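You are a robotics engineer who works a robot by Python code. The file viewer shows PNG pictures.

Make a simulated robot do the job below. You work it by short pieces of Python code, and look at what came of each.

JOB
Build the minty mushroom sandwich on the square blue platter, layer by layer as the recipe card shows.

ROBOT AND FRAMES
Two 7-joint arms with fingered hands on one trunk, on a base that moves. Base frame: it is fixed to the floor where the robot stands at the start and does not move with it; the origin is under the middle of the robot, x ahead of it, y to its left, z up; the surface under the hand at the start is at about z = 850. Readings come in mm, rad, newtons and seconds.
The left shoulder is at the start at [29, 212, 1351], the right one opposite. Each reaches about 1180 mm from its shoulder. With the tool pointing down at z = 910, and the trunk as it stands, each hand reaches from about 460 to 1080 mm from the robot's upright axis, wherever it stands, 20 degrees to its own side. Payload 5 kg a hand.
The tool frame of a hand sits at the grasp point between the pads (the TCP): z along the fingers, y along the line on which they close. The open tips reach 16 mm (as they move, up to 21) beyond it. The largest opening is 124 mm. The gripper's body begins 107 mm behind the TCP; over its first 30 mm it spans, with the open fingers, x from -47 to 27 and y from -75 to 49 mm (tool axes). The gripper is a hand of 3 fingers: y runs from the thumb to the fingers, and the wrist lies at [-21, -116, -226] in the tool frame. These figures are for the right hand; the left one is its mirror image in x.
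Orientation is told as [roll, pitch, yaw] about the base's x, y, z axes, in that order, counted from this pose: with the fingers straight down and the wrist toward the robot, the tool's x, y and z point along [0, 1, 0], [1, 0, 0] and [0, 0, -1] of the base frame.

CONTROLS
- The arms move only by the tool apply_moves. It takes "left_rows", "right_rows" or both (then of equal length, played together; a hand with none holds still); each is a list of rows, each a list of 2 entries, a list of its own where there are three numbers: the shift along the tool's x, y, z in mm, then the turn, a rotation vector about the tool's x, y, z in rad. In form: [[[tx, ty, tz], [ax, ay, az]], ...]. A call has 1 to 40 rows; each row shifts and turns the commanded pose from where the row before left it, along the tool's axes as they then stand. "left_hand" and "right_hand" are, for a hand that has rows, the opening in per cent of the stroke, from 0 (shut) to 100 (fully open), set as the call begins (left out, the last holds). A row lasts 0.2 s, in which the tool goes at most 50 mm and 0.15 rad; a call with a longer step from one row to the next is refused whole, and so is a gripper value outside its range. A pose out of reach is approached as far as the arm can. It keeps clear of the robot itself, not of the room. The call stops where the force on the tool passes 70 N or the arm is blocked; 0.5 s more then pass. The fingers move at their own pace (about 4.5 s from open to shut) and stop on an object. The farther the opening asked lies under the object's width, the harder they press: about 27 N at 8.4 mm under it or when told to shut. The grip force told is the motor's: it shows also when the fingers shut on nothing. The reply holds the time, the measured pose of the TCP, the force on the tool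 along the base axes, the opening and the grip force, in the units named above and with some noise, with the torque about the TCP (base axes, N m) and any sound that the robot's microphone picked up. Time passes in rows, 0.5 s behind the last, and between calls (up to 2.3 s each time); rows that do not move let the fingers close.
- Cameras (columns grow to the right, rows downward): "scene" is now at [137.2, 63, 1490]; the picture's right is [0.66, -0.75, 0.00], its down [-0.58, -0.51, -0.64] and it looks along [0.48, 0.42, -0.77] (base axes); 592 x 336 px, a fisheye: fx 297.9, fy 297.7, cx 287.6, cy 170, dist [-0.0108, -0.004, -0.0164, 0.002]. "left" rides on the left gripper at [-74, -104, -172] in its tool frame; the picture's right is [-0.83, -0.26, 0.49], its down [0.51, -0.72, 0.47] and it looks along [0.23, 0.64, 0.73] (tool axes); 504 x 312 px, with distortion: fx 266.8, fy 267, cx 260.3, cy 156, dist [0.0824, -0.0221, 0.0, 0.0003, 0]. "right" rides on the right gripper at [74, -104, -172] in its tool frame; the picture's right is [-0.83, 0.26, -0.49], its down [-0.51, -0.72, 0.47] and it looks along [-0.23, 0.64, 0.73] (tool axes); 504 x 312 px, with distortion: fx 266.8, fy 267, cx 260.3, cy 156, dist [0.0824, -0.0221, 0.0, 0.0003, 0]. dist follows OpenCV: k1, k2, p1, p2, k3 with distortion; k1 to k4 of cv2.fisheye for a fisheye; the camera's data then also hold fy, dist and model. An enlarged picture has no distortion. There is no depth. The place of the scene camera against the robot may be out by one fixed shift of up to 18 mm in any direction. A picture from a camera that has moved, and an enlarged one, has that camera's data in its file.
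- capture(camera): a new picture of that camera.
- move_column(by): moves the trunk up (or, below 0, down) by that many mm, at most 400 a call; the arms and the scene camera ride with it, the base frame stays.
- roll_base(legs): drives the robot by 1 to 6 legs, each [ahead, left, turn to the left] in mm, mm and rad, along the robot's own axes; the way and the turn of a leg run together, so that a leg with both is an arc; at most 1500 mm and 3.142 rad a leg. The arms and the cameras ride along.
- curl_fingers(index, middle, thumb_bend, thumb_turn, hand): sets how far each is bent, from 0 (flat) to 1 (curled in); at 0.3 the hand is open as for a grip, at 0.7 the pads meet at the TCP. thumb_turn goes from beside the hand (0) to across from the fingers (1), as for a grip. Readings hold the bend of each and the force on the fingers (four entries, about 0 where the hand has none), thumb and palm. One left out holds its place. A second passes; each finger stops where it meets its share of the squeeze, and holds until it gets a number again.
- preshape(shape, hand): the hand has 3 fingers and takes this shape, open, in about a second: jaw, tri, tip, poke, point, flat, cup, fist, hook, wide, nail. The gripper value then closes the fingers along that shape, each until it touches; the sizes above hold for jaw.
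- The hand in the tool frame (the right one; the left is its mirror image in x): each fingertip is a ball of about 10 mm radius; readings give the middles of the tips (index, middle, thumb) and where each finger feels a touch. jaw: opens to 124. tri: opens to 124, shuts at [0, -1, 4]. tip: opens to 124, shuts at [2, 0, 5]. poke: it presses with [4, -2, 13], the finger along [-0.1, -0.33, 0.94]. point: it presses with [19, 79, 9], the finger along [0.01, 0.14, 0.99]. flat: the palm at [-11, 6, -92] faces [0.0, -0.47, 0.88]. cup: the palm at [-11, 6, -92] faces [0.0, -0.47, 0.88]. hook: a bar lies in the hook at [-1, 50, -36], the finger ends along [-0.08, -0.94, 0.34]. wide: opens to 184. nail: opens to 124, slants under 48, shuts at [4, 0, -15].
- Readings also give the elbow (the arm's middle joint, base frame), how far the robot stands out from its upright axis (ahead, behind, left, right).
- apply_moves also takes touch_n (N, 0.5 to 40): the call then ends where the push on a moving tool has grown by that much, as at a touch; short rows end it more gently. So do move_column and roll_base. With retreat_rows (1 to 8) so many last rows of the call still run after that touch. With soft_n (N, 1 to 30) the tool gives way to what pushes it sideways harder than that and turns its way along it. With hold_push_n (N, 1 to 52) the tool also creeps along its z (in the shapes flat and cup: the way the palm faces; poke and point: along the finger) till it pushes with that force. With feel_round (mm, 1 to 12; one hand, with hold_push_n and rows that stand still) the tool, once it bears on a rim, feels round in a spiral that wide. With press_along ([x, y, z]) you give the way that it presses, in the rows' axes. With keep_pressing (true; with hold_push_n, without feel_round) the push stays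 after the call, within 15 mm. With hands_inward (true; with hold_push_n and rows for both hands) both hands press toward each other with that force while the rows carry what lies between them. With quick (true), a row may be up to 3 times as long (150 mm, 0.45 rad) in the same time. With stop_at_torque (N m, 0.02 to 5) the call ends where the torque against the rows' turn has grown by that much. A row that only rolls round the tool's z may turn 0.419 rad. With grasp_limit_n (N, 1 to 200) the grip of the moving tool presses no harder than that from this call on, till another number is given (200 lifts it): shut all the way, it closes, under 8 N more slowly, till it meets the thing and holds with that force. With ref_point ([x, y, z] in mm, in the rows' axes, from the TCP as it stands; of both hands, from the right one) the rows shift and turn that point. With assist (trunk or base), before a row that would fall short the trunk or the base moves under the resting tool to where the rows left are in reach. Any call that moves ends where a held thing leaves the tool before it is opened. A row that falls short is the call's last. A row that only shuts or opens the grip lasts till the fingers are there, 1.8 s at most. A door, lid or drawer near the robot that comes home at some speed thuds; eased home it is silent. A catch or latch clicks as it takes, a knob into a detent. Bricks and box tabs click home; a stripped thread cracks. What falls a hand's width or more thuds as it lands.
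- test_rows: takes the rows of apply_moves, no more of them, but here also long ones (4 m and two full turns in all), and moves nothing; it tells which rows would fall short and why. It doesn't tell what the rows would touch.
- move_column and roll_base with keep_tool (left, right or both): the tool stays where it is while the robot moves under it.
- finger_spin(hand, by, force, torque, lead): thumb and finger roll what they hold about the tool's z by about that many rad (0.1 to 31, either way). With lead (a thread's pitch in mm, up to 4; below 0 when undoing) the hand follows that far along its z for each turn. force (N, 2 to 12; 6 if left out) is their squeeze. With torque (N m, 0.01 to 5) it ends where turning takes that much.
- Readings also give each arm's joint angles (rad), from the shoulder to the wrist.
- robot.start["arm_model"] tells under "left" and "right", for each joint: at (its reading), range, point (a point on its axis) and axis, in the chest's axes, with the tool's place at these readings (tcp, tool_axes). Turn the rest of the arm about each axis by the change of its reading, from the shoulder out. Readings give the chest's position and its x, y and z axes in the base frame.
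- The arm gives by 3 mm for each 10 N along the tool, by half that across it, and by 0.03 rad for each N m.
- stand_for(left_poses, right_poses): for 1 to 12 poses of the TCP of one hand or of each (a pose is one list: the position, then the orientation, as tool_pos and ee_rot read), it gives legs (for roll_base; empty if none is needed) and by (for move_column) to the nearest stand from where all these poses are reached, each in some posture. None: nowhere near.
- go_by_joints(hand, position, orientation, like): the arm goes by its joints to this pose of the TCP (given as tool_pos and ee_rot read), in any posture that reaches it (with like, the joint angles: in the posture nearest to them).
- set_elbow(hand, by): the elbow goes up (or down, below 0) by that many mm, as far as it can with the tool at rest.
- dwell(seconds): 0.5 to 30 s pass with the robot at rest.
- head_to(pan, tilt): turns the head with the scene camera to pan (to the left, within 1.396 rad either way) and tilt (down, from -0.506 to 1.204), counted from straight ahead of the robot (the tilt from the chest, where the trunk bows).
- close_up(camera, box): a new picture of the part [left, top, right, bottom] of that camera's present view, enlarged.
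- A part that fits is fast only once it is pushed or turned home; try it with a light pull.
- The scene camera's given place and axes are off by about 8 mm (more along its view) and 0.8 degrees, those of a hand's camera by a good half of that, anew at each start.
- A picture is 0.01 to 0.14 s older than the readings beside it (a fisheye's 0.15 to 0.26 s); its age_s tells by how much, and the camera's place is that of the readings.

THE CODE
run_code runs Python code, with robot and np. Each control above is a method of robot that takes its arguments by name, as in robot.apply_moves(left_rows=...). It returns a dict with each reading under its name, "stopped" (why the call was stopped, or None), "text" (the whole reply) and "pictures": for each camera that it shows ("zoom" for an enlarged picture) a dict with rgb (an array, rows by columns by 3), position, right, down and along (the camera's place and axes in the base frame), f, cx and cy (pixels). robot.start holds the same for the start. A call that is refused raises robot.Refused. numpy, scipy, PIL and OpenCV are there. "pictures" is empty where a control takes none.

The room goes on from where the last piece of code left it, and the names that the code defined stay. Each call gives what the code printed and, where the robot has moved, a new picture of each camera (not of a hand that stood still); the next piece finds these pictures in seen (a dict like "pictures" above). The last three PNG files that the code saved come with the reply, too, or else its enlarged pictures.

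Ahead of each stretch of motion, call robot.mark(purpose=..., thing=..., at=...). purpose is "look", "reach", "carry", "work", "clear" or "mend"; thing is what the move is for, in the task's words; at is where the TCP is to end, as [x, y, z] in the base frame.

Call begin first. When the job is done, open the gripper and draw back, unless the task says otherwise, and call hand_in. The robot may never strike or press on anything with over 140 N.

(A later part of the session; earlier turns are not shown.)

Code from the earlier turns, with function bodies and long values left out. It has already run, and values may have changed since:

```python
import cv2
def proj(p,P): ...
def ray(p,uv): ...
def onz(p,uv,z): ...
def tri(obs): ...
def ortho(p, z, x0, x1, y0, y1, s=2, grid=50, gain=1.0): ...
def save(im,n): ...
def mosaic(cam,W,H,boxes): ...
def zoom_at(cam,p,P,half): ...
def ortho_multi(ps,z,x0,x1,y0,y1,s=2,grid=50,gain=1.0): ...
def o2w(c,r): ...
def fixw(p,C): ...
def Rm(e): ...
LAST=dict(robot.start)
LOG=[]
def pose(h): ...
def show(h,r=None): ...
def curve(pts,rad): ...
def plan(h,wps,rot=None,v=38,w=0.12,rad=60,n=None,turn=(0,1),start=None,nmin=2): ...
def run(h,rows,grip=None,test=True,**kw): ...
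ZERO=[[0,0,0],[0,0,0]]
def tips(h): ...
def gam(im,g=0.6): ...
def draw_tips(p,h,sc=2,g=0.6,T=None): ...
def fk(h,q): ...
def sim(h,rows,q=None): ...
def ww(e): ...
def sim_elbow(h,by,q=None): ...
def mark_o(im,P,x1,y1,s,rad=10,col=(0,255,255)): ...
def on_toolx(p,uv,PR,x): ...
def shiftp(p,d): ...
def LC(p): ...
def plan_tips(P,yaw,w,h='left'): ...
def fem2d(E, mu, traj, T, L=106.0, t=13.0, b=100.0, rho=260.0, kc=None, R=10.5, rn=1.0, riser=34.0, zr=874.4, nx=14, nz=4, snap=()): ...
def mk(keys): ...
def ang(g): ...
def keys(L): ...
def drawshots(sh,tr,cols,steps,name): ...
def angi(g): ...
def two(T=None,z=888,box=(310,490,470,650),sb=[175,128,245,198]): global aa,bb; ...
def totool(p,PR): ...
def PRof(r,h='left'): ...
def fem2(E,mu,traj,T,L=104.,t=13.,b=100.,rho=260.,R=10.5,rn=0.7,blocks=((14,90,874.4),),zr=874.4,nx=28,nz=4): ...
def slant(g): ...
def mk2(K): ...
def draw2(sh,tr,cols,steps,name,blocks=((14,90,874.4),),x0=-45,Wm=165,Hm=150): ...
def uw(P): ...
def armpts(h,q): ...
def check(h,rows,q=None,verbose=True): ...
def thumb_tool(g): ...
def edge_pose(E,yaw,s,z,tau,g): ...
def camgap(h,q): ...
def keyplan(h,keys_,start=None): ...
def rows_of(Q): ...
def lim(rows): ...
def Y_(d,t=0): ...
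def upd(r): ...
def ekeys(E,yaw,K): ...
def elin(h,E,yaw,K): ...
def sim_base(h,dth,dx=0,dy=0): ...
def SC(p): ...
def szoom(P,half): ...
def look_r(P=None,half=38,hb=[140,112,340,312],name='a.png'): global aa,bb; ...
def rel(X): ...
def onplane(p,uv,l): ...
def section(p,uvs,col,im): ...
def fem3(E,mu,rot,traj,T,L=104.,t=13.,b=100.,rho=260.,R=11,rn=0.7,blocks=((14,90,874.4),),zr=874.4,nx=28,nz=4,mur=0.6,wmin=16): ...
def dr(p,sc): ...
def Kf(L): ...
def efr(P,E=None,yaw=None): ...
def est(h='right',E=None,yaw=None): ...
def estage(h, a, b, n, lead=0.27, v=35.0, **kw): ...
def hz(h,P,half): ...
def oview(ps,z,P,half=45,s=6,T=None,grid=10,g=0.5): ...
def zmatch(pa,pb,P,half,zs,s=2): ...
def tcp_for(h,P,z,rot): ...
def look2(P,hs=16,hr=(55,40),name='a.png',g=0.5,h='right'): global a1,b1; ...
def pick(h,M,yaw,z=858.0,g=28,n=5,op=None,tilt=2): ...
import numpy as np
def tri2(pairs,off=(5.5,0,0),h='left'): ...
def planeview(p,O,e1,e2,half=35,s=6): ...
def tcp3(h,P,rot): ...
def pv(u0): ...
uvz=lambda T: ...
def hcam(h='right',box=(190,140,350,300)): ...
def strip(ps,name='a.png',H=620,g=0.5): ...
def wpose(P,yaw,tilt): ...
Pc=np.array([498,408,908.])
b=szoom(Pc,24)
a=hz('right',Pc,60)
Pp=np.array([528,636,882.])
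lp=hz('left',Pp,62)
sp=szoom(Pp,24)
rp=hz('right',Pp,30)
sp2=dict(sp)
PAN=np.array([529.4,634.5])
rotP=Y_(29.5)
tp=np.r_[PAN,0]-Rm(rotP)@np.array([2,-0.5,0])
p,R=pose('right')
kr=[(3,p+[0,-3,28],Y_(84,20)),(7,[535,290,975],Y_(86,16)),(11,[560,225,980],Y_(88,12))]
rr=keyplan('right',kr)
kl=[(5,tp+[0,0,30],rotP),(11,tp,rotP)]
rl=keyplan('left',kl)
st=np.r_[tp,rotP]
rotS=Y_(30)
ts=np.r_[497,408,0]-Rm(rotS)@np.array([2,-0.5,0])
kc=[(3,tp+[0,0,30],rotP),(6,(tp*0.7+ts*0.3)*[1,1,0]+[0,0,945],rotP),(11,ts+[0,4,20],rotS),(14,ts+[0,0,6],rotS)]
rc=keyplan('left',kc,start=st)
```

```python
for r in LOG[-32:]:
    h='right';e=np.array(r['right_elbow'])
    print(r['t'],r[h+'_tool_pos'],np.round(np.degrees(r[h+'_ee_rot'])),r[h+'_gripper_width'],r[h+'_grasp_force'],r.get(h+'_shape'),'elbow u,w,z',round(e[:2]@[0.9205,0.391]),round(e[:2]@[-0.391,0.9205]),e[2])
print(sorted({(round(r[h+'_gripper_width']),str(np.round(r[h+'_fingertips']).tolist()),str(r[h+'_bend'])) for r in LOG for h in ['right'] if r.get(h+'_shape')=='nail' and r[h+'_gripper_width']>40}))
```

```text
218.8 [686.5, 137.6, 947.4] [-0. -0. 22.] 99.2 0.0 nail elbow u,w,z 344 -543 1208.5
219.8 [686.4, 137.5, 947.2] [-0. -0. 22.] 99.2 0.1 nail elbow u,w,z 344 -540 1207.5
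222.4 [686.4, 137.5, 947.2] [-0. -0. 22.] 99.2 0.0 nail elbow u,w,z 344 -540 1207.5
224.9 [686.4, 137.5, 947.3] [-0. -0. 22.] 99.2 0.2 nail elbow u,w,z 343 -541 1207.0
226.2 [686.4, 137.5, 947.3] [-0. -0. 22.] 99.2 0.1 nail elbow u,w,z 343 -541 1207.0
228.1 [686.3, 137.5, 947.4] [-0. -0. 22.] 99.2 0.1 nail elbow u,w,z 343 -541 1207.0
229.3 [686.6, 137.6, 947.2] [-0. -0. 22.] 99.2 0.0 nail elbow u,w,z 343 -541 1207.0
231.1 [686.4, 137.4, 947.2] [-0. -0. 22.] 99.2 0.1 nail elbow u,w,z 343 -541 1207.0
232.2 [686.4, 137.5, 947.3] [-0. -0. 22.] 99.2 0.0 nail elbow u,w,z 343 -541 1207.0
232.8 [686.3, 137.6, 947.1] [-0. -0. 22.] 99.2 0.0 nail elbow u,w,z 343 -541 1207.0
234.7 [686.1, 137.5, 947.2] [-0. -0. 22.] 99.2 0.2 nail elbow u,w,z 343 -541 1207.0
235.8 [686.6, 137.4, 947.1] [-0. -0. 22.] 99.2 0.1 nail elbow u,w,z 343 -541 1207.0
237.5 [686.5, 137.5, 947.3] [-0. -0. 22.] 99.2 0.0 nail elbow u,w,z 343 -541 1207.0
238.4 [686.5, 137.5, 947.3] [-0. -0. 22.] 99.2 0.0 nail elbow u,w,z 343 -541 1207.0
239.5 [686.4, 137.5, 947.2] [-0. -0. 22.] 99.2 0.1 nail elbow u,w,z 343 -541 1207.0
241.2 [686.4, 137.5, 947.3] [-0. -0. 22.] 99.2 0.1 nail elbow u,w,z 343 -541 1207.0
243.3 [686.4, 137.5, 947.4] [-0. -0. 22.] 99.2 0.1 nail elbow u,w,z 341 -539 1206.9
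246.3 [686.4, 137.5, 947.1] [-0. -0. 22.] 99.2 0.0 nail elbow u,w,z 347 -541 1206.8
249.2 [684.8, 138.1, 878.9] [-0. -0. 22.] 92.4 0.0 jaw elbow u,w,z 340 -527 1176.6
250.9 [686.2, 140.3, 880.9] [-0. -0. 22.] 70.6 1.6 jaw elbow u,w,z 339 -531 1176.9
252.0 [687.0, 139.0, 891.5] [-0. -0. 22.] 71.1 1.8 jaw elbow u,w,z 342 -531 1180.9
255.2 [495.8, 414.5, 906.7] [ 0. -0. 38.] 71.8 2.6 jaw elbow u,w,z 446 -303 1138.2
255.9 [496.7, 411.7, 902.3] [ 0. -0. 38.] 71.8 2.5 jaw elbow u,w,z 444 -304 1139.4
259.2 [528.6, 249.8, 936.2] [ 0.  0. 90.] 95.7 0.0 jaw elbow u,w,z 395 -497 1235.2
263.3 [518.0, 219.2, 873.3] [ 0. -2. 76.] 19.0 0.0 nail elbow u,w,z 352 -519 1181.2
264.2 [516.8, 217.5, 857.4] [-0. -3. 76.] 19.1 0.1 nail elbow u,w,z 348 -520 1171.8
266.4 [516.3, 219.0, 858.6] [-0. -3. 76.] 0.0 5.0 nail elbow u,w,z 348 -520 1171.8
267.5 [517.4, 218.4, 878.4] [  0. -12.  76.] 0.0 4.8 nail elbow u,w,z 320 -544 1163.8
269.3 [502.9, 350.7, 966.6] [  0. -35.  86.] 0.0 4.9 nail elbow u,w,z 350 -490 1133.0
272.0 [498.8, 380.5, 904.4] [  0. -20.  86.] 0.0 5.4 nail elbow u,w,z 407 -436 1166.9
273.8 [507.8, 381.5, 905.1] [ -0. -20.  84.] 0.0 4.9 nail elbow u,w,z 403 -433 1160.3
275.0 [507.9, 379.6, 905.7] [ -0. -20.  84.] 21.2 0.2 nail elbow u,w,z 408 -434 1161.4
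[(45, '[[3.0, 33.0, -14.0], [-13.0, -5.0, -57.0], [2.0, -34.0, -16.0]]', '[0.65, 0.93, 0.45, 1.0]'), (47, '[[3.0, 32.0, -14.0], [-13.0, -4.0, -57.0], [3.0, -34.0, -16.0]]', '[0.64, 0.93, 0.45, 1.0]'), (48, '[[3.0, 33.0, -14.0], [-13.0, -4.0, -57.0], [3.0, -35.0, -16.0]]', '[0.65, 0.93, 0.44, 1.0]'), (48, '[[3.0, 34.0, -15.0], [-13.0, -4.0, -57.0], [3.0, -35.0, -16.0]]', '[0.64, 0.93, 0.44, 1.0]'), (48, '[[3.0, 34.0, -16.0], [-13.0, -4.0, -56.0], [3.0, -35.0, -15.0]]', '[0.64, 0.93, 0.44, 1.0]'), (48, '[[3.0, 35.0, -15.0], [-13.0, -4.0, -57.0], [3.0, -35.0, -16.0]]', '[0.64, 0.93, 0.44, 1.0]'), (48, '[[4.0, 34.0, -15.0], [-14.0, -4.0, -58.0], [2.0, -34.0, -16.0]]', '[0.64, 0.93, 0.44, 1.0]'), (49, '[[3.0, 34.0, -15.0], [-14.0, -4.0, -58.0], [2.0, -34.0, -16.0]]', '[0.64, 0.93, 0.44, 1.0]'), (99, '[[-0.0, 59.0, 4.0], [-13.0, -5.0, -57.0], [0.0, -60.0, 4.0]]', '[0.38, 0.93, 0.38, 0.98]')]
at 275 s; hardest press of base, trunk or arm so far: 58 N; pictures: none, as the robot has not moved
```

```python
p,R=pose('right')
kr=[(3,p+[0,-3,30],Y_(84,20)),(6,[530,295,975],Y_(82,16)),(9,[550,225,980],Y_(80,10))]
robot.mark(purpose='clear',thing='capsicum ring',at=[550,225,980])
rr=keyplan('right',kr);check('right',rr)
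run('right',rr[:2])
run('right',keyplan('right',[(1,kr[0][1]+[0,-2,4],kr[0][2]),(4,*kr[1][1:]),(7,*kr[2][1:])]),grip=70/1.24)
robot.mark(purpose='reach',thing='white paneer',at=[float(x) for x in tp])
upd(robot.preshape(shape='jaw',hand='left'));show('left')
rl=keyplan('left',[(3,tp+[0,0,28],rotP),(6,tp,rotP)])
run('left',rl,grip=100/1.24)
b=szoom(Pc,24); a=hz('right',Pc,40)
b2=dict(b);b2['position']=np.array(b['position'])+[6,0.5,0]
save(oview([b2,a],912,Pc,half=70,s=5),'a.png')
lp=hz('left',Pp,70); sp=szoom(Pp,26); rp=hz('right',Pp,34)
strip([sp,lp,rp],'b.png',H=500)
```

```text
right 9 rows; max w elbow/fore/mid/wrist [-435. -310. -165.  -21.] end w [-547. -427. -287. -147.] min y [-362. -223.  -75.   72.] min z [1163. 1128. 1106. 1085.] max u [411. 475. 510. 545.] 
   end q [ 1.58  0.84 -1.69  2.06  0.97 -0.61  0.45] max|q6| 0.61 elbow [ 545. -362. 1270.]
t 275.9 stopped None {'tool_pos': [508.3, 378.8, 922.2], 'ee_rot': [-0.006, -0.348, 1.466], 'force': [-0.1, 0.0, 0.3], 'ft_torque': [0.03, -0.01, -0.02], 'gripper_width': 21.3, 'grasp_force': 0.0, 'shape': 'nail', 'bend': [0.72, 0.93, 0.5, 1.0], 'finger forces': [0.0, 0.1, 0.0, 0.0, 0.0, 0.0], 'fingertips': [[4.8, 20.9, -14.4], [-12.9, -4.8, -57.4], [1.6, -20.6, -17.2]], 'joint angles': [1.358, 0.557, -1.592, 1.861, 0.656, -0.513, 0.567], 'elbow': [546.7, -243.8, 1169.9]} []
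t 277.7 stopped None {'tool_pos': [549.7, 223.8, 982.5], 'ee_rot': [0.005, -0.174, 1.394], 'force': [0.1, 0.5, -0.2], 'ft_torque': [-0.02, 0.0, 0.0], 'gripper_width': 70.7, 'grasp_force': 0.0, 'shape': 'nail', 'bend': [0.47, 0.93, 0.5, 1.0], 'finger forces': [0.1, 0.0, 0.0, 0.0, 0.0, 0.0], 'fingertips': [[0.7, 44.3, 3.7], [-12.9, -4.8, -57.4], [-0.2, -46.4, 2.5]], 'joint angles': [1.562, 0.846, -1.674, 2.065, 0.983, -0.62, 0.433], 'elbow': [542.9, -367.8, 1270.0]} []
t 278.6 stopped None {'tool_pos': [522.7, 635.9, 954.5], 'ee_rot': [0.003, 0.001, 0.519], 'force': [0.5, -0.4, 0.1], 'ft_torque': [0.03, 0.0, 0.02], 'gripper_width': 114.9, 'grasp_force': 0.0, 'shape': 'jaw', 'bend': [0.3, 0.32, 0.34, 0.97], 'finger forces': [0.0, 0.0, 0.0, 0.0, 0.1, 0.0], 'fingertips': [[-10.0, 71.2, 3.9], [15.3, 68.2, 5.0], [-1.9, -69.6, 3.1]], 'joint angles': [0.614, 0.483, -0.031, 1.784, 0.382, -1.499, 0.23], 'elbow': [38.0, 486.5, 973.1]} []
  elbow w 433
t 280.3 stopped None {'tool_pos': [530.6, 633.9, 879.8], 'ee_rot': [0.003, 0.001, 0.519], 'force': [1.1, 0.4, 0.0], 'ft_torque': [0.0, -0.01, -0.01], 'gripper_width': 99.8, 'grasp_force': 0.1, 'shape': 'jaw', 'bend': [0.38, 0.38, 0.37, 0.98], 'finger forces': [0.0, 0.1, 0.1, 0.1, 0.0, 0.2], 'fingertips': [[-7.4, 59.9, 4.5], [16.4, 59.2, 5.0], [0.3, -61.1, 4.0]], 'joint angles': [0.559, 0.452, -0.054, 1.698, 0.342, -1.358, 0.222], 'elbow': [22.2, 462.2, 955.0]} []
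  elbow w 417
at 280 s; hardest press of base, trunk or arm so far: 58 N; pictures: scene, right, left, a.png, b.png
```

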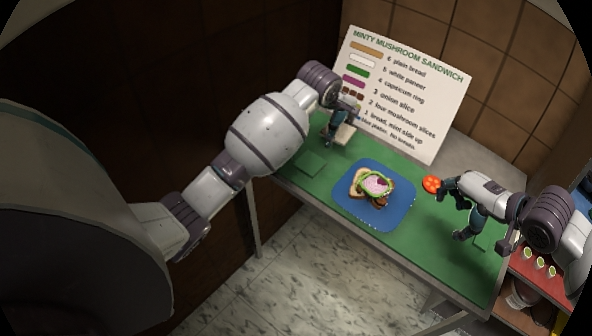

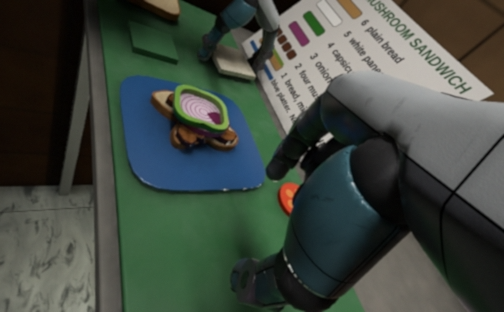

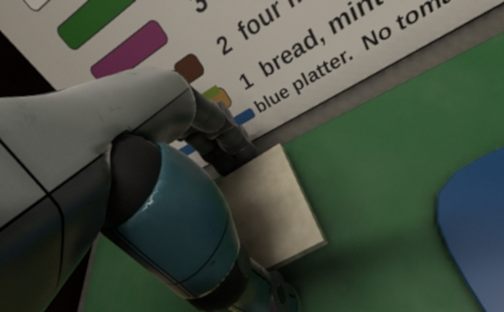

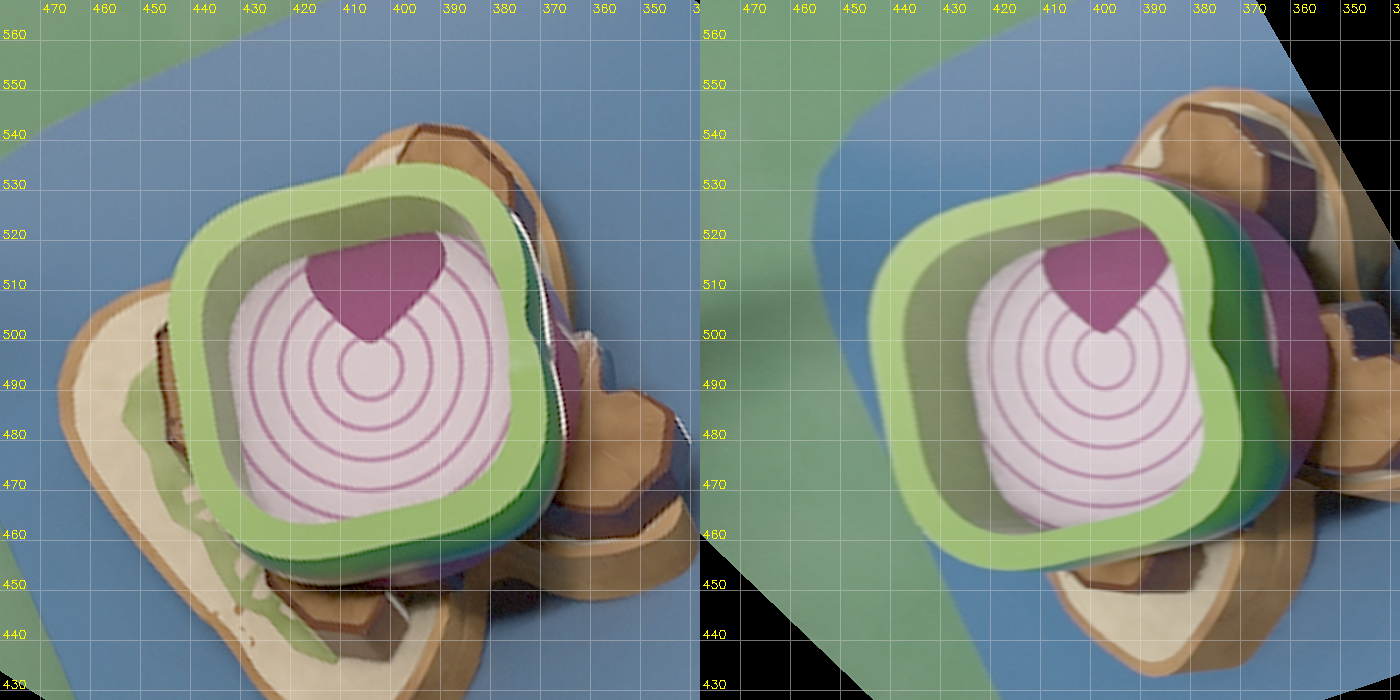

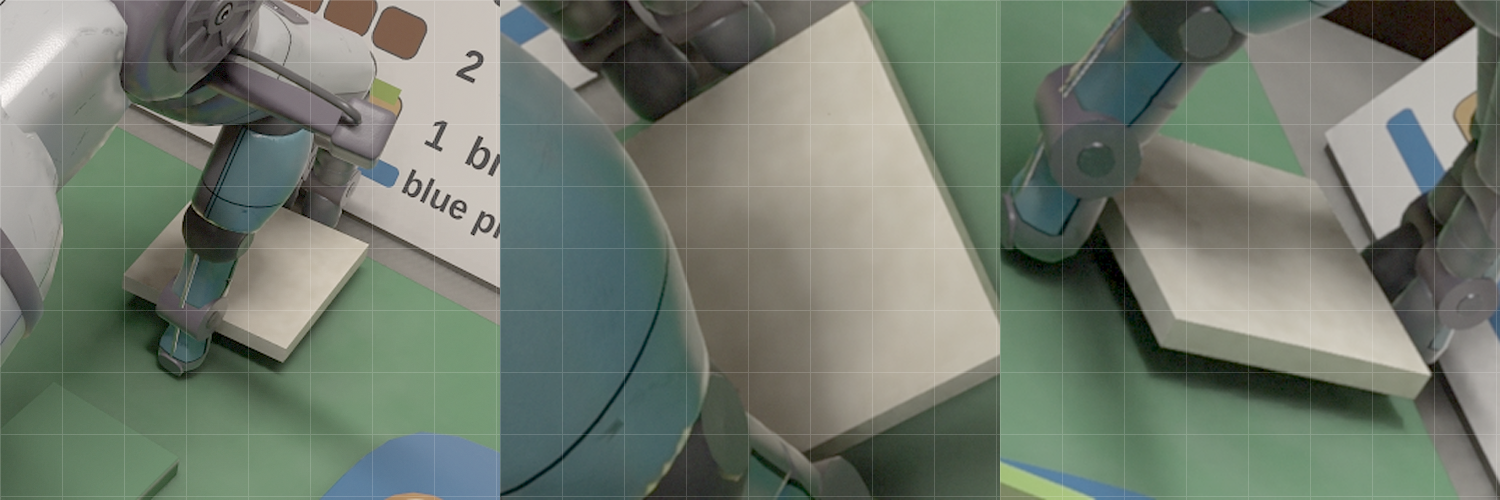

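```python
RP100=rp
run('left',[ZERO]*5,grip=77/1.24,grasp_limit_n=6)
print(tips('left'))
lp=hz('left',Pp,70); sp=szoom(Pp,26); rp=hz('right',Pp,40)
strip([sp,lp,rp],'b.png',H=500)
```

```text
t 282.4 stopped None {'tool_pos': [530.6, 634.0, 879.8], 'ee_rot': [0.001, 0.001, 0.519], 'force': [-1.0, -0.6, -0.3], 'mean force': [-0.08, -0.05, -0.01], 'ft_torque': [-0.04, 0.01, 0.03], 'gripper_width': 78.0, 'grasp_force': 3.1, 'shape': 'jaw', 'bend': [0.45, 0.45, 0.45, 0.99], 'finger forces': [0.0, 0.0, 0.1, 0.0, 0.0, 0.0], 'fingertips': [[-7.6, 47.6, 5.6], [15.2, 47.7, 4.5], [0.0, -50.6, 4.4]], 'joint angles': [0.557, 0.452, -0.054, 1.698, 0.342, -1.358, 0.222], 'elbow': [22.1, 461.0, 957.5]} []
  elbow w 416
[[575.69 651.01 874.14]
 [564.47 670.86 875.27]
 [486.66 608.9  875.45]]
at 282 s; hardest press of base, trunk or arm so far: 58 N; pictures: scene, left, b.png
```

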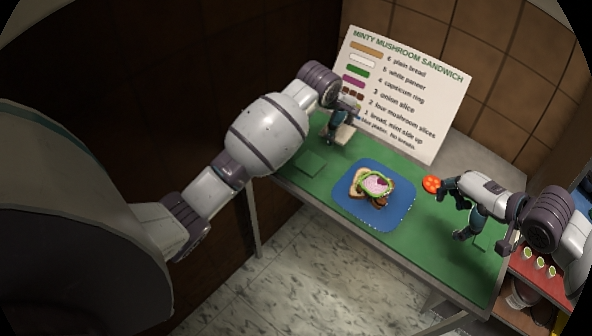

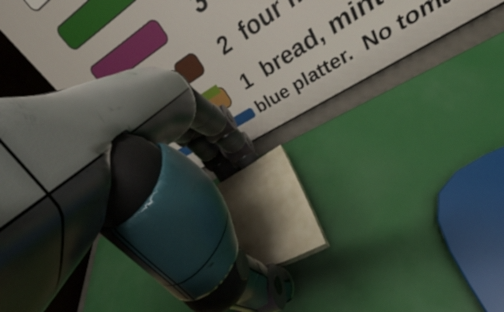

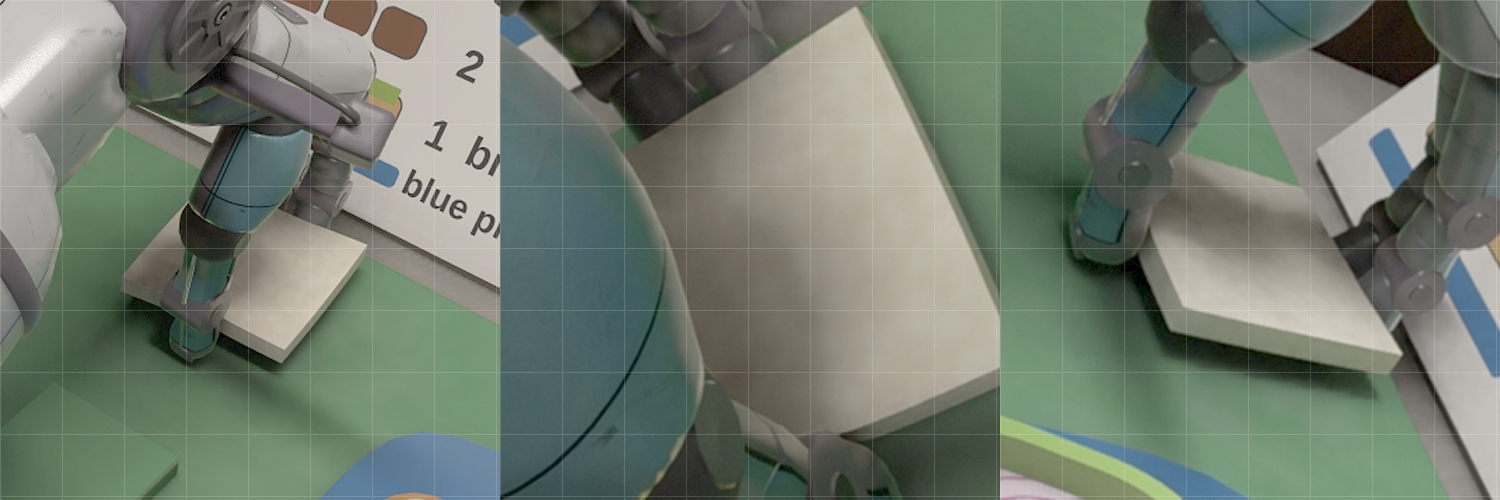

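```python
LP0=hcam('left',(200,130,360,290))
robot.mark(purpose='carry',thing='white paneer',at=[497,408,918])
p,R=pose('left')
run('left',[[[0,0,-6],[0,0,0]],[[0,0,-7],[0,0,0]]])
LP1=hcam('left',(200,130,360,290)); rp=hz('right',Pp,40)
strip([LP0,LP1,rp],'b.png',H=500)
```

```text
t 283.3 stopped None {'tool_pos': [529.8, 634.2, 892.3], 'ee_rot': [0.003, 0.001, 0.519], 'force': [0.2, 0.2, -0.3], 'ft_torque': [0.02, 0.01, -0.04], 'gripper_width': 77.8, 'grasp_force': 2.3, 'shape': 'jaw', 'bend': [0.45, 0.45, 0.45, 0.99], 'finger forces': [0.1, 0.0, 0.0, 0.1, 0.0, 0.0], 'fingertips': [[-7.6, 47.6, 5.6], [15.2, 47.7, 4.5], [-0.1, -50.5, 3.2]], 'joint angles': [0.567, 0.456, -0.052, 1.712, 0.347, -1.381, 0.223], 'elbow': [24.9, 464.8, 960.4]} []
  elbow w 418
at 283 s; hardest press of base, trunk or arm so far: 58 N; pictures: scene, left, b.png
```

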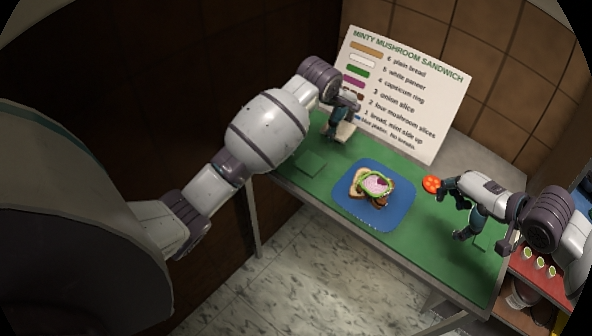

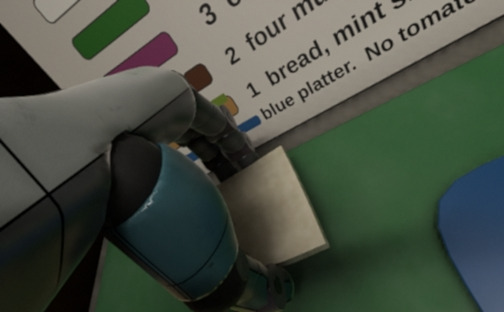

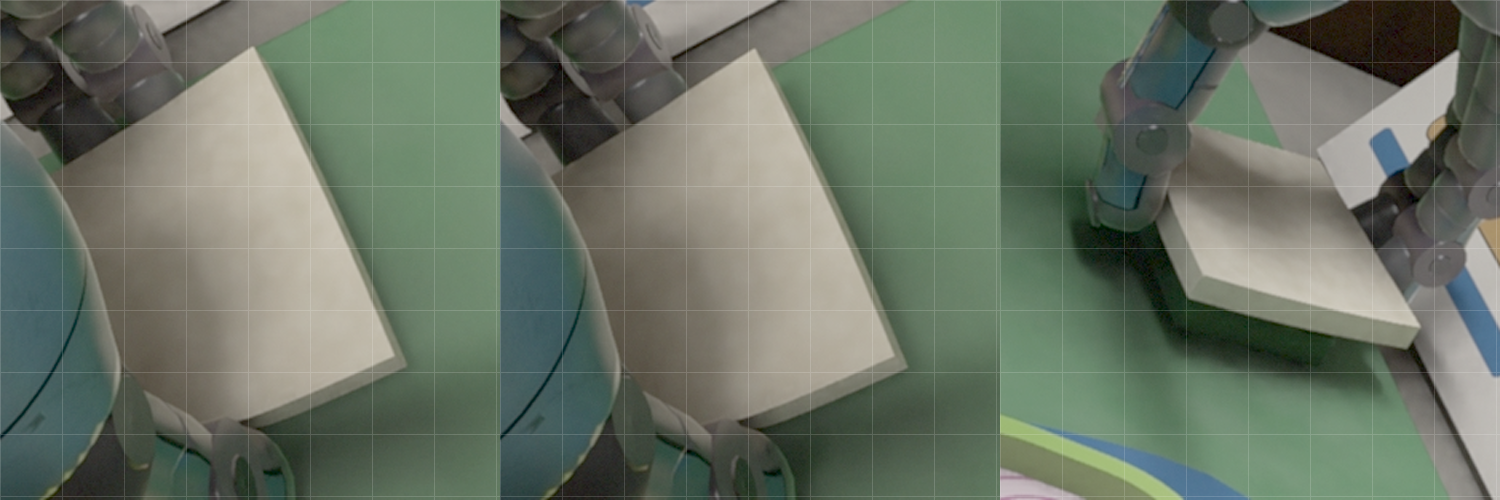

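```python
p,R=pose('left')
rotS=Y_(26);ts=np.r_[496.2,408,0]-Rm(rotS)@np.array([1.3,-1.5,0]);ts[2]=922;print(ts)
kc=[(3,p+[-1,-14,34],rotP),(6,(p*0.6+ts*0.4)*[1,1,0]+[0,0,946],Y_(28.5)),(10,ts+[1,8,20],rotS),(12,ts+[0,0,8],rotS),(14,ts,rotS)]
rc=keyplan('left',kc);check('left',rc)
run('left',rc)
LP2=hcam('left',(200,130,360,290)); rp=hz('right',Pc,40); b=szoom(Pc,24)
strip([b,LP2,rp],'b.png',H=500)
b2=dict(b);b2['position']=np.array(b['position'])+[6,0.5,0]
save(oview([b2,rp],924,Pc,half=70,s=5),'a.png')
```

```text
[498.12 407.49 922.  ]
left 14 rows; max w elbow/fore/mid/wrist [420. 418. 400. 381.] end w [355. 308. 252. 196.] min y [389. 395. 385. 376.] min z [ 916.  973. 1061. 1128.] max u [214. 353. 483. 617.] 
   end q [ 0.44  0.33 -0.25  2.12  0.14 -1.62  0.42] max|q6| 1.66 elbow [  7. 389. 916.]
t 286.6 stopped None {'tool_pos': [498.7, 408.2, 922.4], 'ee_rot': [-0.003, -0.005, 0.455], 'force': [0.4, -0.1, -0.6], 'ft_torque': [0.0, 0.0, 0.06], 'gripper_width': 77.8, 'grasp_force': 2.3, 'shape': 'jaw', 'bend': [0.45, 0.45, 0.45, 0.99], 'finger forces': [0.0, 0.0, 0.0, 0.1, 0.1, 0.1], 'fingertips': [[-7.6, 47.6, 5.6], [15.7, 49.0, 4.9], [-0.1, -50.5, 3.2]], 'joint angles': [0.44, 0.325, -0.25, 2.117, 0.145, -1.614, 0.426], 'elbow': [8.1, 387.7, 913.5]} []
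  elbow w 354
at 287 s; hardest press of base, trunk or arm so far: 58 N; pictures: scene, left, b.png, a.png
```

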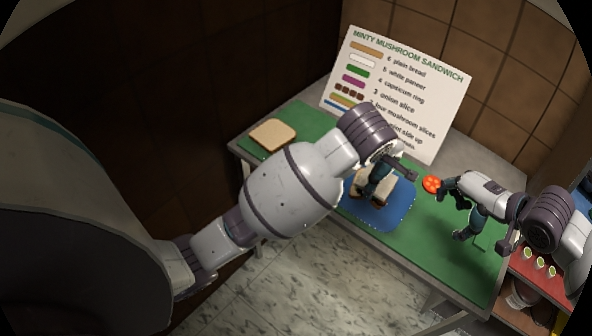

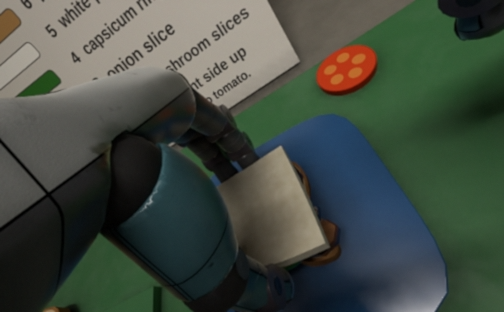

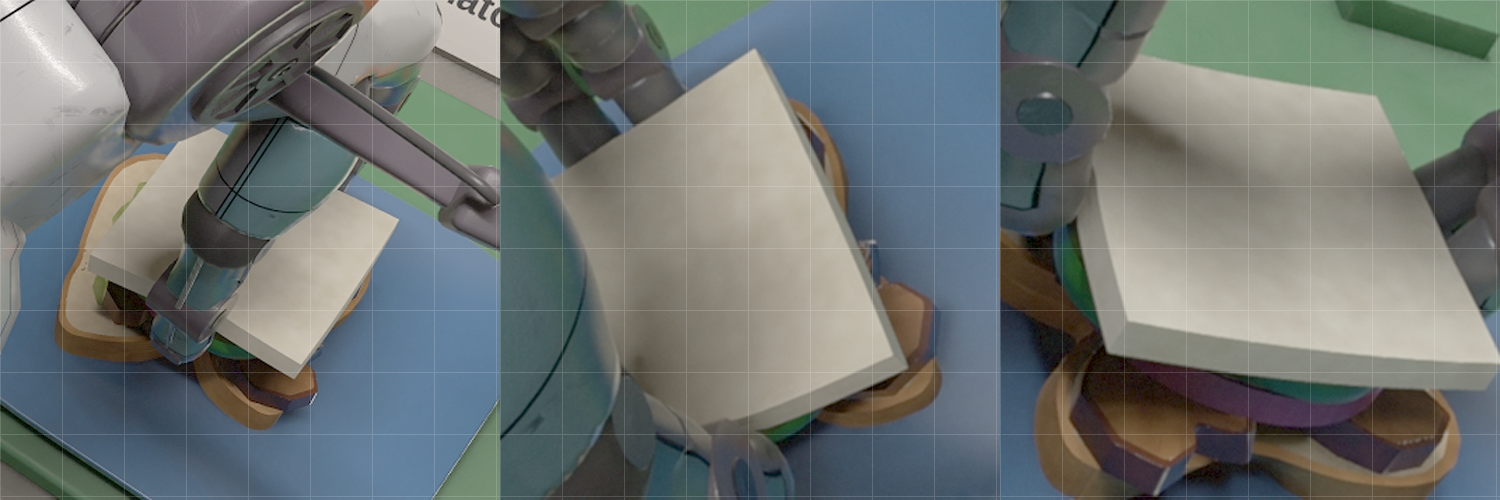

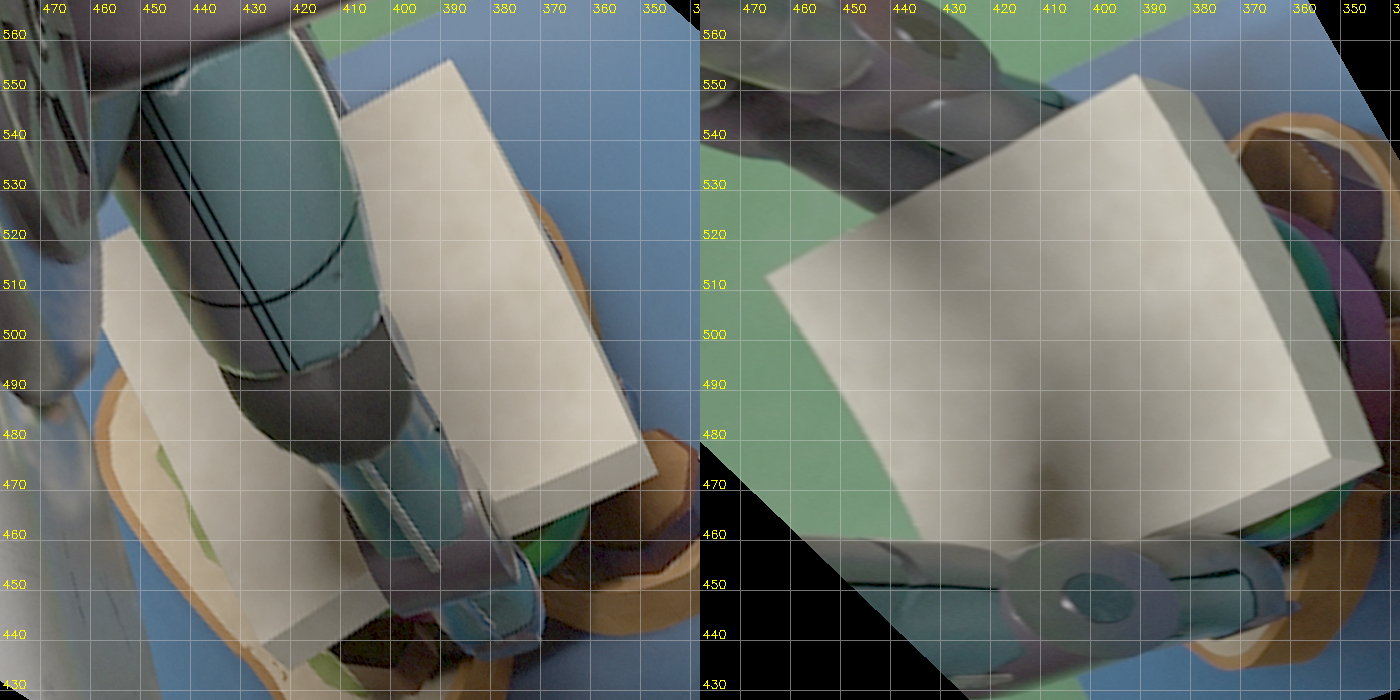

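```python
robot.mark(purpose='clear',thing='white paneer',at=[498,408,920])
run('left',[[[0,0,2.5],[0,0,0]],ZERO,ZERO],grip=98/1.24,grasp_limit_n=10)
rp=hz('right',Pc,40); b=szoom(Pc,24)
PB=np.array([346,704,888.])
sb=szoom(PB,34); rb=hz('right',PB,30)
strip([b,rp],'b.png',H=600)
sb2=dict(sb);sb2['position']=np.array(sb['position'])+[3.5,-2.5,0]
save(oview([sb2],[888,861.5],PB,half=110,s=3),'a.png')
sw=szoom(PB+[40,40,0],70)
strip([sb,sw],'c.png',H=750,g=0.4)
```

```text
t 287.3 stopped None {'tool_pos': [498.0, 407.0, 921.3], 'ee_rot': [-0.003, -0.005, 0.455], 'force': [0.7, 0.8, 0.5], 'mean force': [-0.06, 0.18, -0.02], 'ft_torque': [0.04, -0.01, -0.02], 'gripper_width': 97.6, 'grasp_force': 0.1, 'shape': 'jaw', 'bend': [0.39, 0.38, 0.39, 0.99], 'finger forces': [0.0, 0.0, 0.0, 0.0, 0.1, 0.1], 'fingertips': [[-8.5, 57.8, 5.0], [16.3, 57.5, 4.8], [0.0, -59.0, 3.2]], 'joint angles': [0.436, 0.325, -0.25, 2.115, 0.143, -1.607, 0.426], 'elbow': [7.3, 388.8, 913.7]} []
  elbow w 355
at 287 s; hardest press of base, trunk or arm so far: 58 N; pictures: scene, left, b.png, a.png, c.png
```

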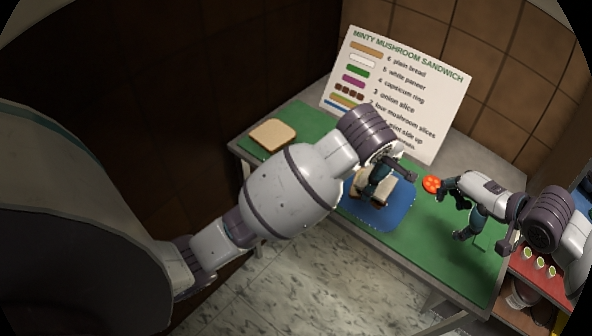

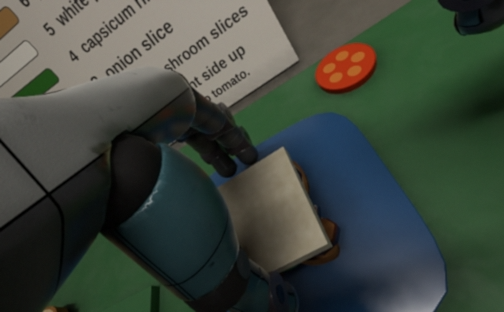

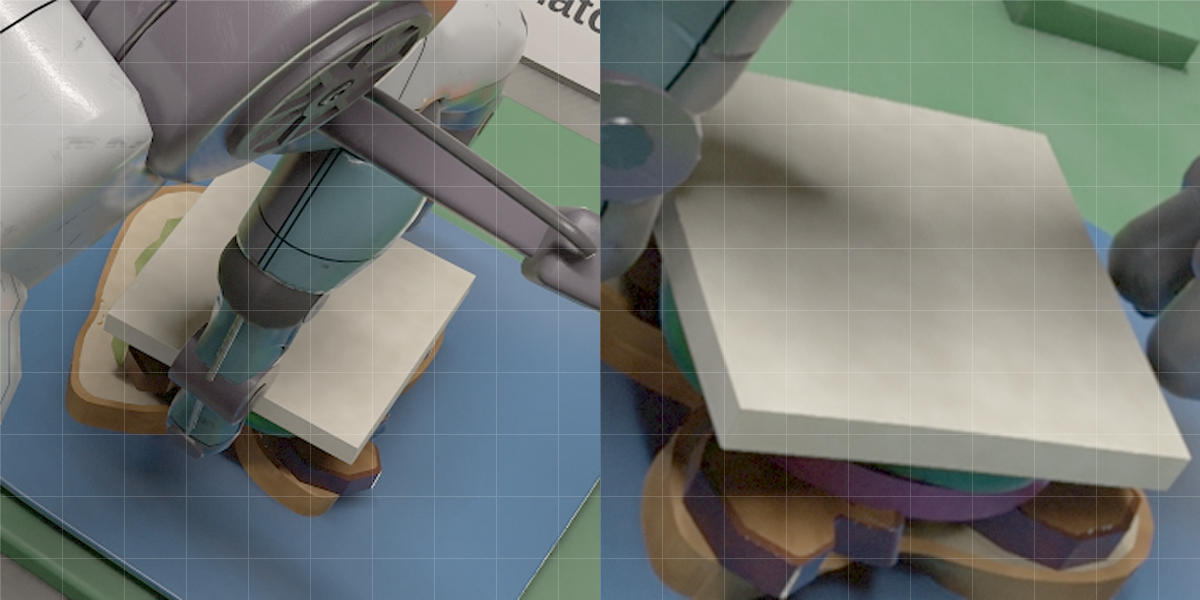

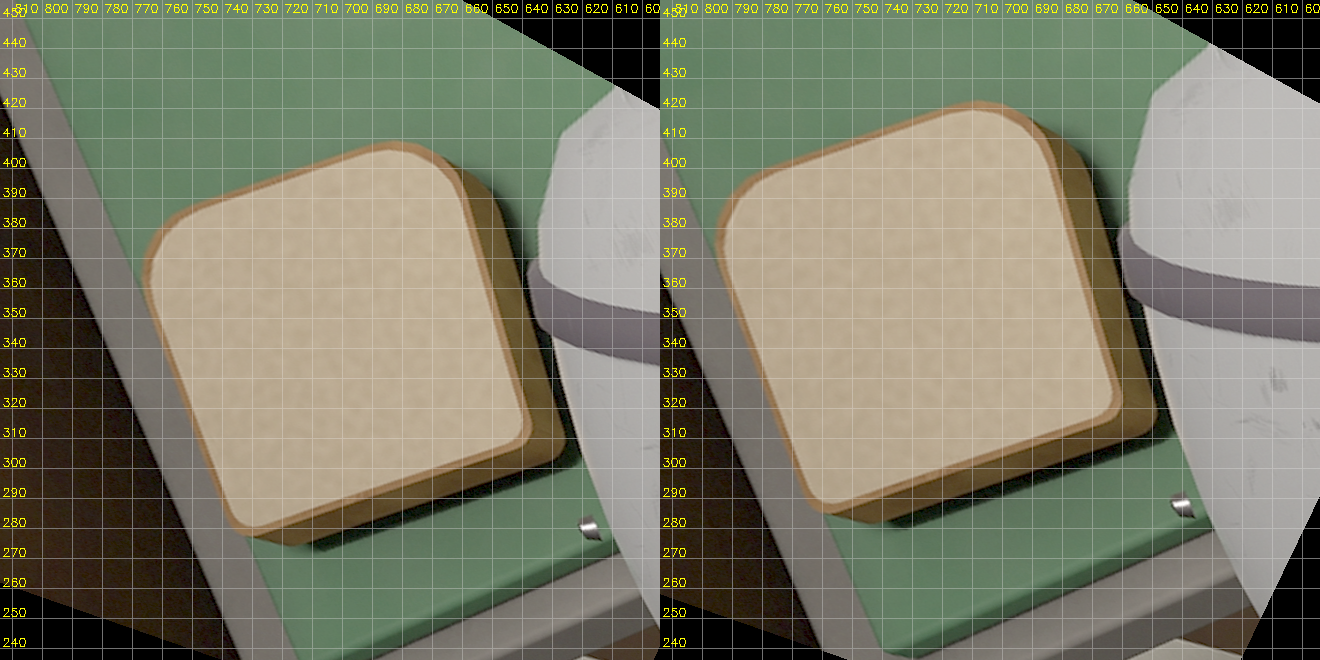

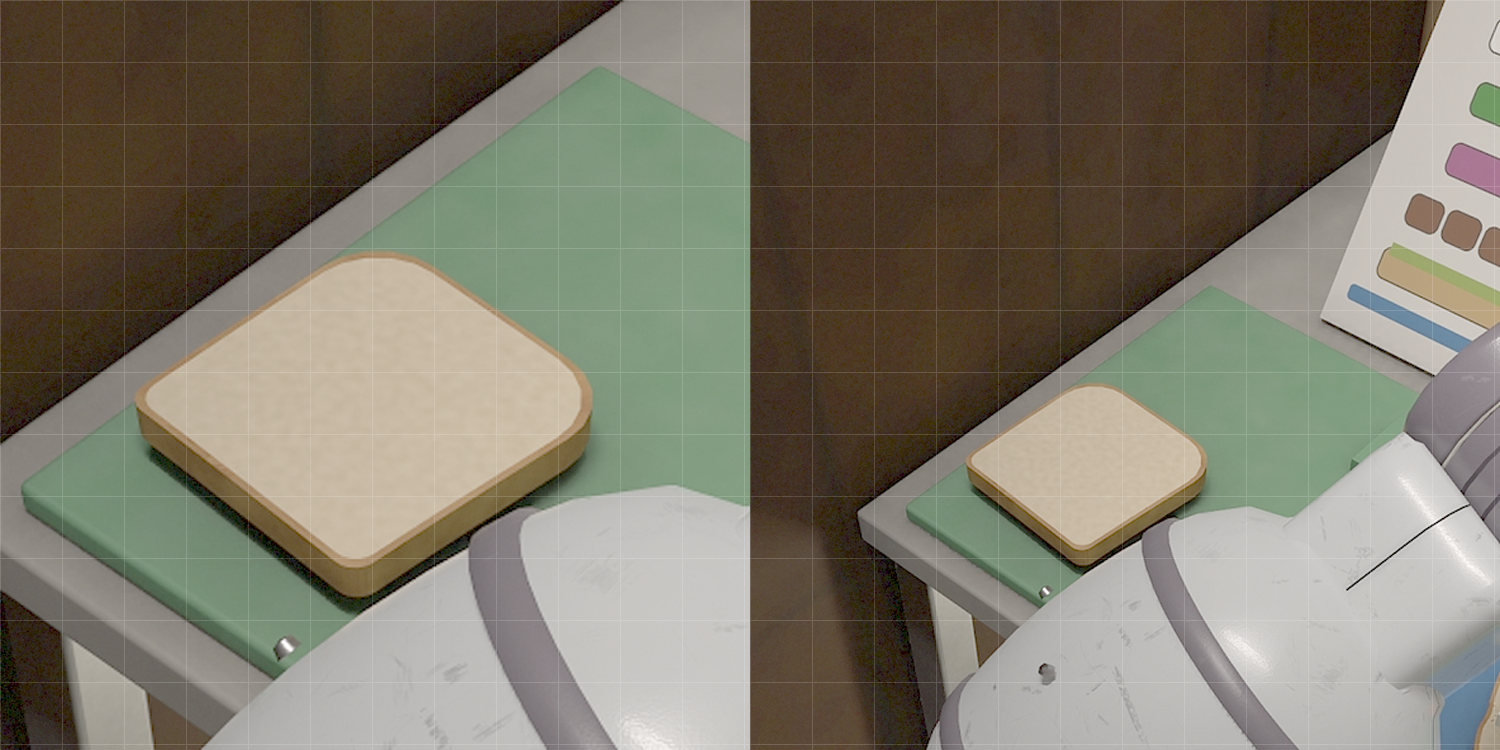

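```python
SB0=sb2
im=ortho_multi([sb2],887.5,256,436,614,794,s=6,grid=0).astype(int)
m=((im[...,0]>im[...,1]+6)&(im[...,0]>70)&(im[...,0]>im[...,2]+25)).astype(np.uint8)
m=cv2.morphologyEx(m,cv2.MORPH_OPEN,np.ones((7,7)))
save(oview([sb2],[887.5],PB,half=80,s=7),'a.png')
print([ (np.round(j['range'],2).tolist()) for j in robot.start['arm_model']['left']['joints']] if 'joints' in robot.start['arm_model']['left'] else robot.start['arm_model']['left'])
p,R=pose('left')
for yw in [18,108]:
    k=[(3,p+[0,0,45],Y_(26)),(12,[365,670,955],Y_(26+(yw-26)*0.9)),(15,[343,703,925],Y_(yw)),(18,[343,703,882],Y_(yw))]
    rows=keyplan('left',k);check('left',rows);print(robot.test_rows(left_rows=rows)['text'])
```

```text
{'at': [0.11118, 0.77842, 0.84806, 2.04326, 1.04877, -1.73067, -0.15795], 'range': [[-1.15192, 2.96706], [-0.40143, 2.56563], [-2.56563, 2.56563], [0.03491, 2.51327], [-2.86234, 2.86234], [-2.00713, 2.00713], [-3.00197, 3.00197]], 'point': [[20.0, 127.9, 0.0], [20.0, 211.7, 0.0], [31.3, 312.5, -101.6], [79.3, 566.8, -317.1], [161.9, 620.0, -209.3], [311.2, 666.8, 46.9], [353.7, 666.8, 12.0]], 'axis': [[0.0, -1.0, 0.0], [0.9938, 0.0, 0.111], [-0.0791, -0.7022, 0.7076], [0.7969, -0.471, -0.3784], [-0.4973, -0.1558, -0.8535], [0.1, -0.9875, 0.122], [-0.7716, 0.0005, 0.6361]], 'slides': [False, False, False, False, False, False, False], 'tcp': [476.5, 645.3, -145.3], 'tool_axes': [[0.0001, 1.0, -0.0007], [0.9724, 0.0001, 0.2335], [0.2335, -0.0007, -0.9724]]}
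left 18 rows; max w elbow/fore/mid/wrist [509. 535. 540. 545.] end w [495. 526. 535. 545.] min y [391. 396. 386. 376.] min z [ 918.  978. 1051. 1107.] max u [185. 304. 402. 501.] 
   end q [ 0.22  0.61  0.3   1.85  0.74 -1.31 -0.15] max|q6| 1.72 elbow [-139.  478.  968.]
every row is in reach
left fingertips at the last pose, as now bent (base frame): [[402.0, 714.0, 876.0], [396.0, 737.0, 876.0], [289.0, 685.0, 877.0]]
left 18 rows; max w elbow/fore/mid/wrist [369. 386. 393. 400.] end w [359. 380. 390. 400.] min y [391. 396. 386. 376.] min z [ 918.  958. 1033. 1108.] max u [186. 318. 437. 559.] 
   end q [ 0.44  0.3   0.17  1.84 -0.38 -1.89  1.12] max|q6| 2.0 elbow [  8. 393. 918.]
every row is in reach
left fingertips at the last pose, as now bent (base frame): [[335.0, 761.0, 876.0], [311.0, 755.0, 876.0], [363.0, 647.0, 877.0]]
at 287 s; hardest press of base, trunk or arm so far: 58 N; pictures: scene, a.png
```

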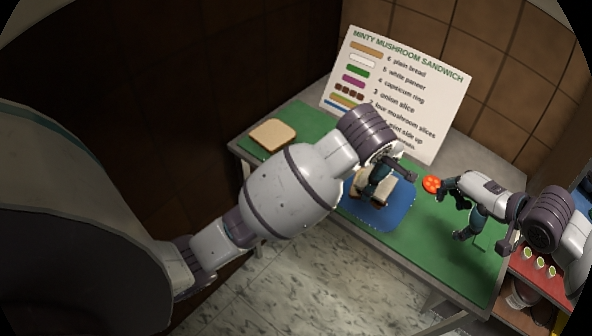

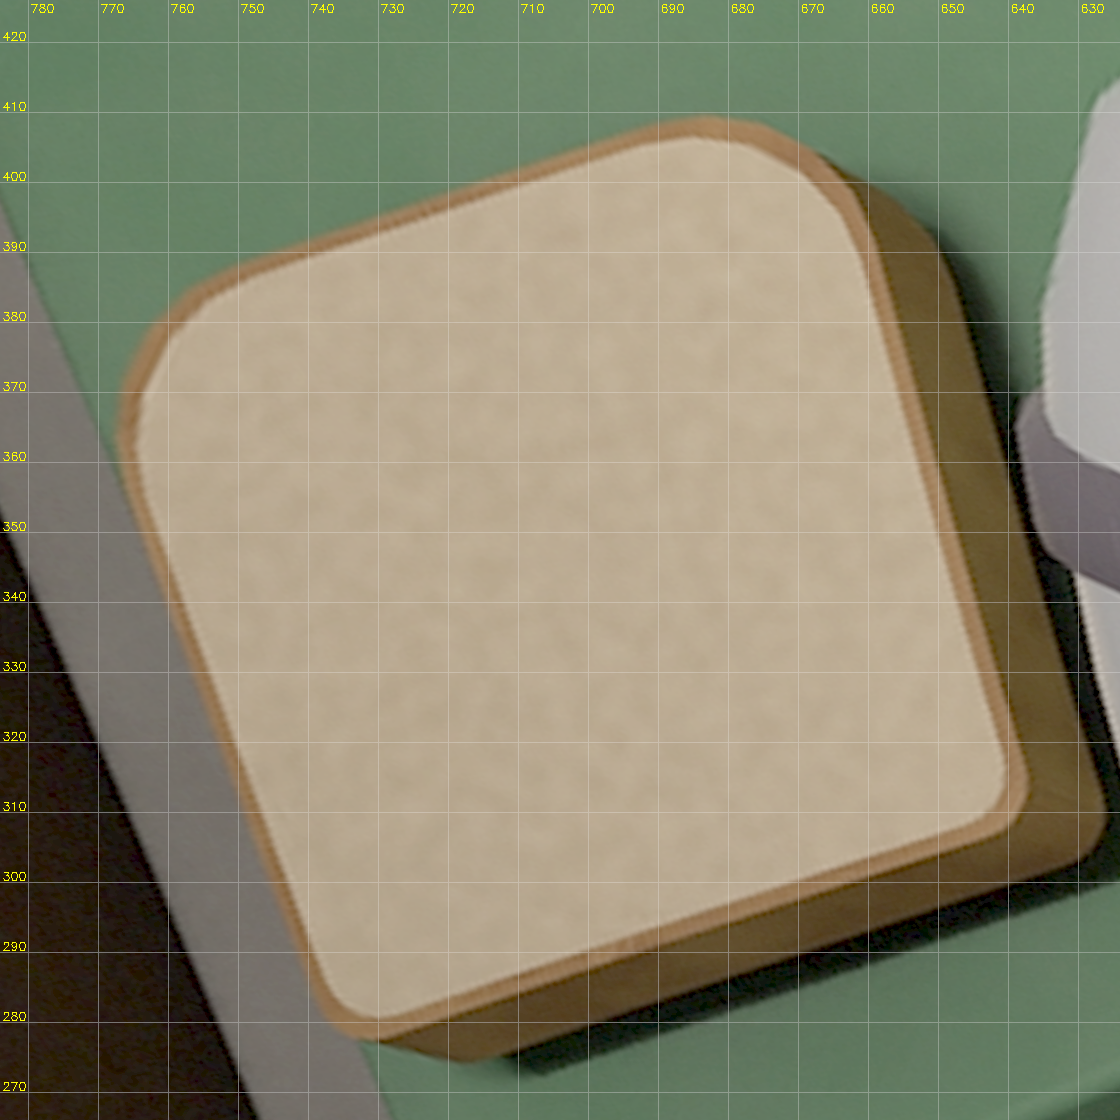

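```python
BC=np.array([344.4,701.3]);rotB=Y_(108)
tb=np.r_[BC,0]-Rm(rotB)@np.array([2,-0.5,0]);print(tb)
p,R=pose('left')
k=[(3,p+[-2,6,40],Y_(28)),(8,[430,560,962],Y_(58)),(14,[356,678,935],Y_(102)),(16,np.r_[tb[:2]+[2.5,-8],922],rotB)]
rows=keyplan('left',k);check('left',rows);print(lim(rows) if 'lim' in globals() else '')
robot.mark(purpose='reach',thing='plain bread',at=[float(tb[0]),float(tb[1]),882.])
run('left',rows,grip=100)
lb=hz('left',np.r_[BC,888],95); sb=szoom(PB,40); rp=hz('right',Pc,40); b=szoom(Pc,24)
b2=dict(b);b2['position']=np.array(b['position'])+[6,0.5,0]
save(oview([b2,rp],921,Pc,half=70,s=5),'c.png')
save(oview([SB0,LC(lb)],888.5,PB,half=80,s=4,T=tips('left')),'a.png')
strip([sb,hz('right',PB+[0,0,20],36)],'b.png',H=600)
```

```text
[346.15 702.39   0.  ]
left 16 rows; max w elbow/fore/mid/wrist [380. 379. 384. 390.] end w [363. 379. 384. 390.] min y [390. 396. 386. 376.] min z [ 917.  977. 1062. 1148.] max u [181. 314. 437. 561.] 
   end q [ 0.49  0.31  0.15  1.89 -0.39 -1.97  1.09] max|q6| 1.97 elbow [ 23. 404. 925.]
(np.float64(40.9), np.float64(0.148))
t 291.0 stopped None {'tool_pos': [348.5, 694.1, 921.0], 'ee_rot': [0.003, 0.003, 1.884], 'force': [-0.6, 0.2, 0.2], 'ft_torque': [0.0, 0.02, 0.0], 'gripper_width': 117.9, 'grasp_force': 0.1, 'shape': 'jaw', 'bend': [0.31, 0.3, 0.33, 0.97], 'finger forces': [0.0, 0.0, 0.0, 0.0, 0.0, 0.0], 'fingertips': [[-8.8, 69.5, 4.8], [15.7, 72.5, 5.1], [1.0, -71.5, 1.6]], 'joint angles': [0.49, 0.312, 0.152, 1.887, -0.389, -1.976, 1.084], 'elbow': [24.6, 404.4, 925.2]} []
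  elbow w 363
at 293 s; hardest press of base, trunk or arm so far: 58 N; pictures: scene, left, c.png, a.png, b.png
```

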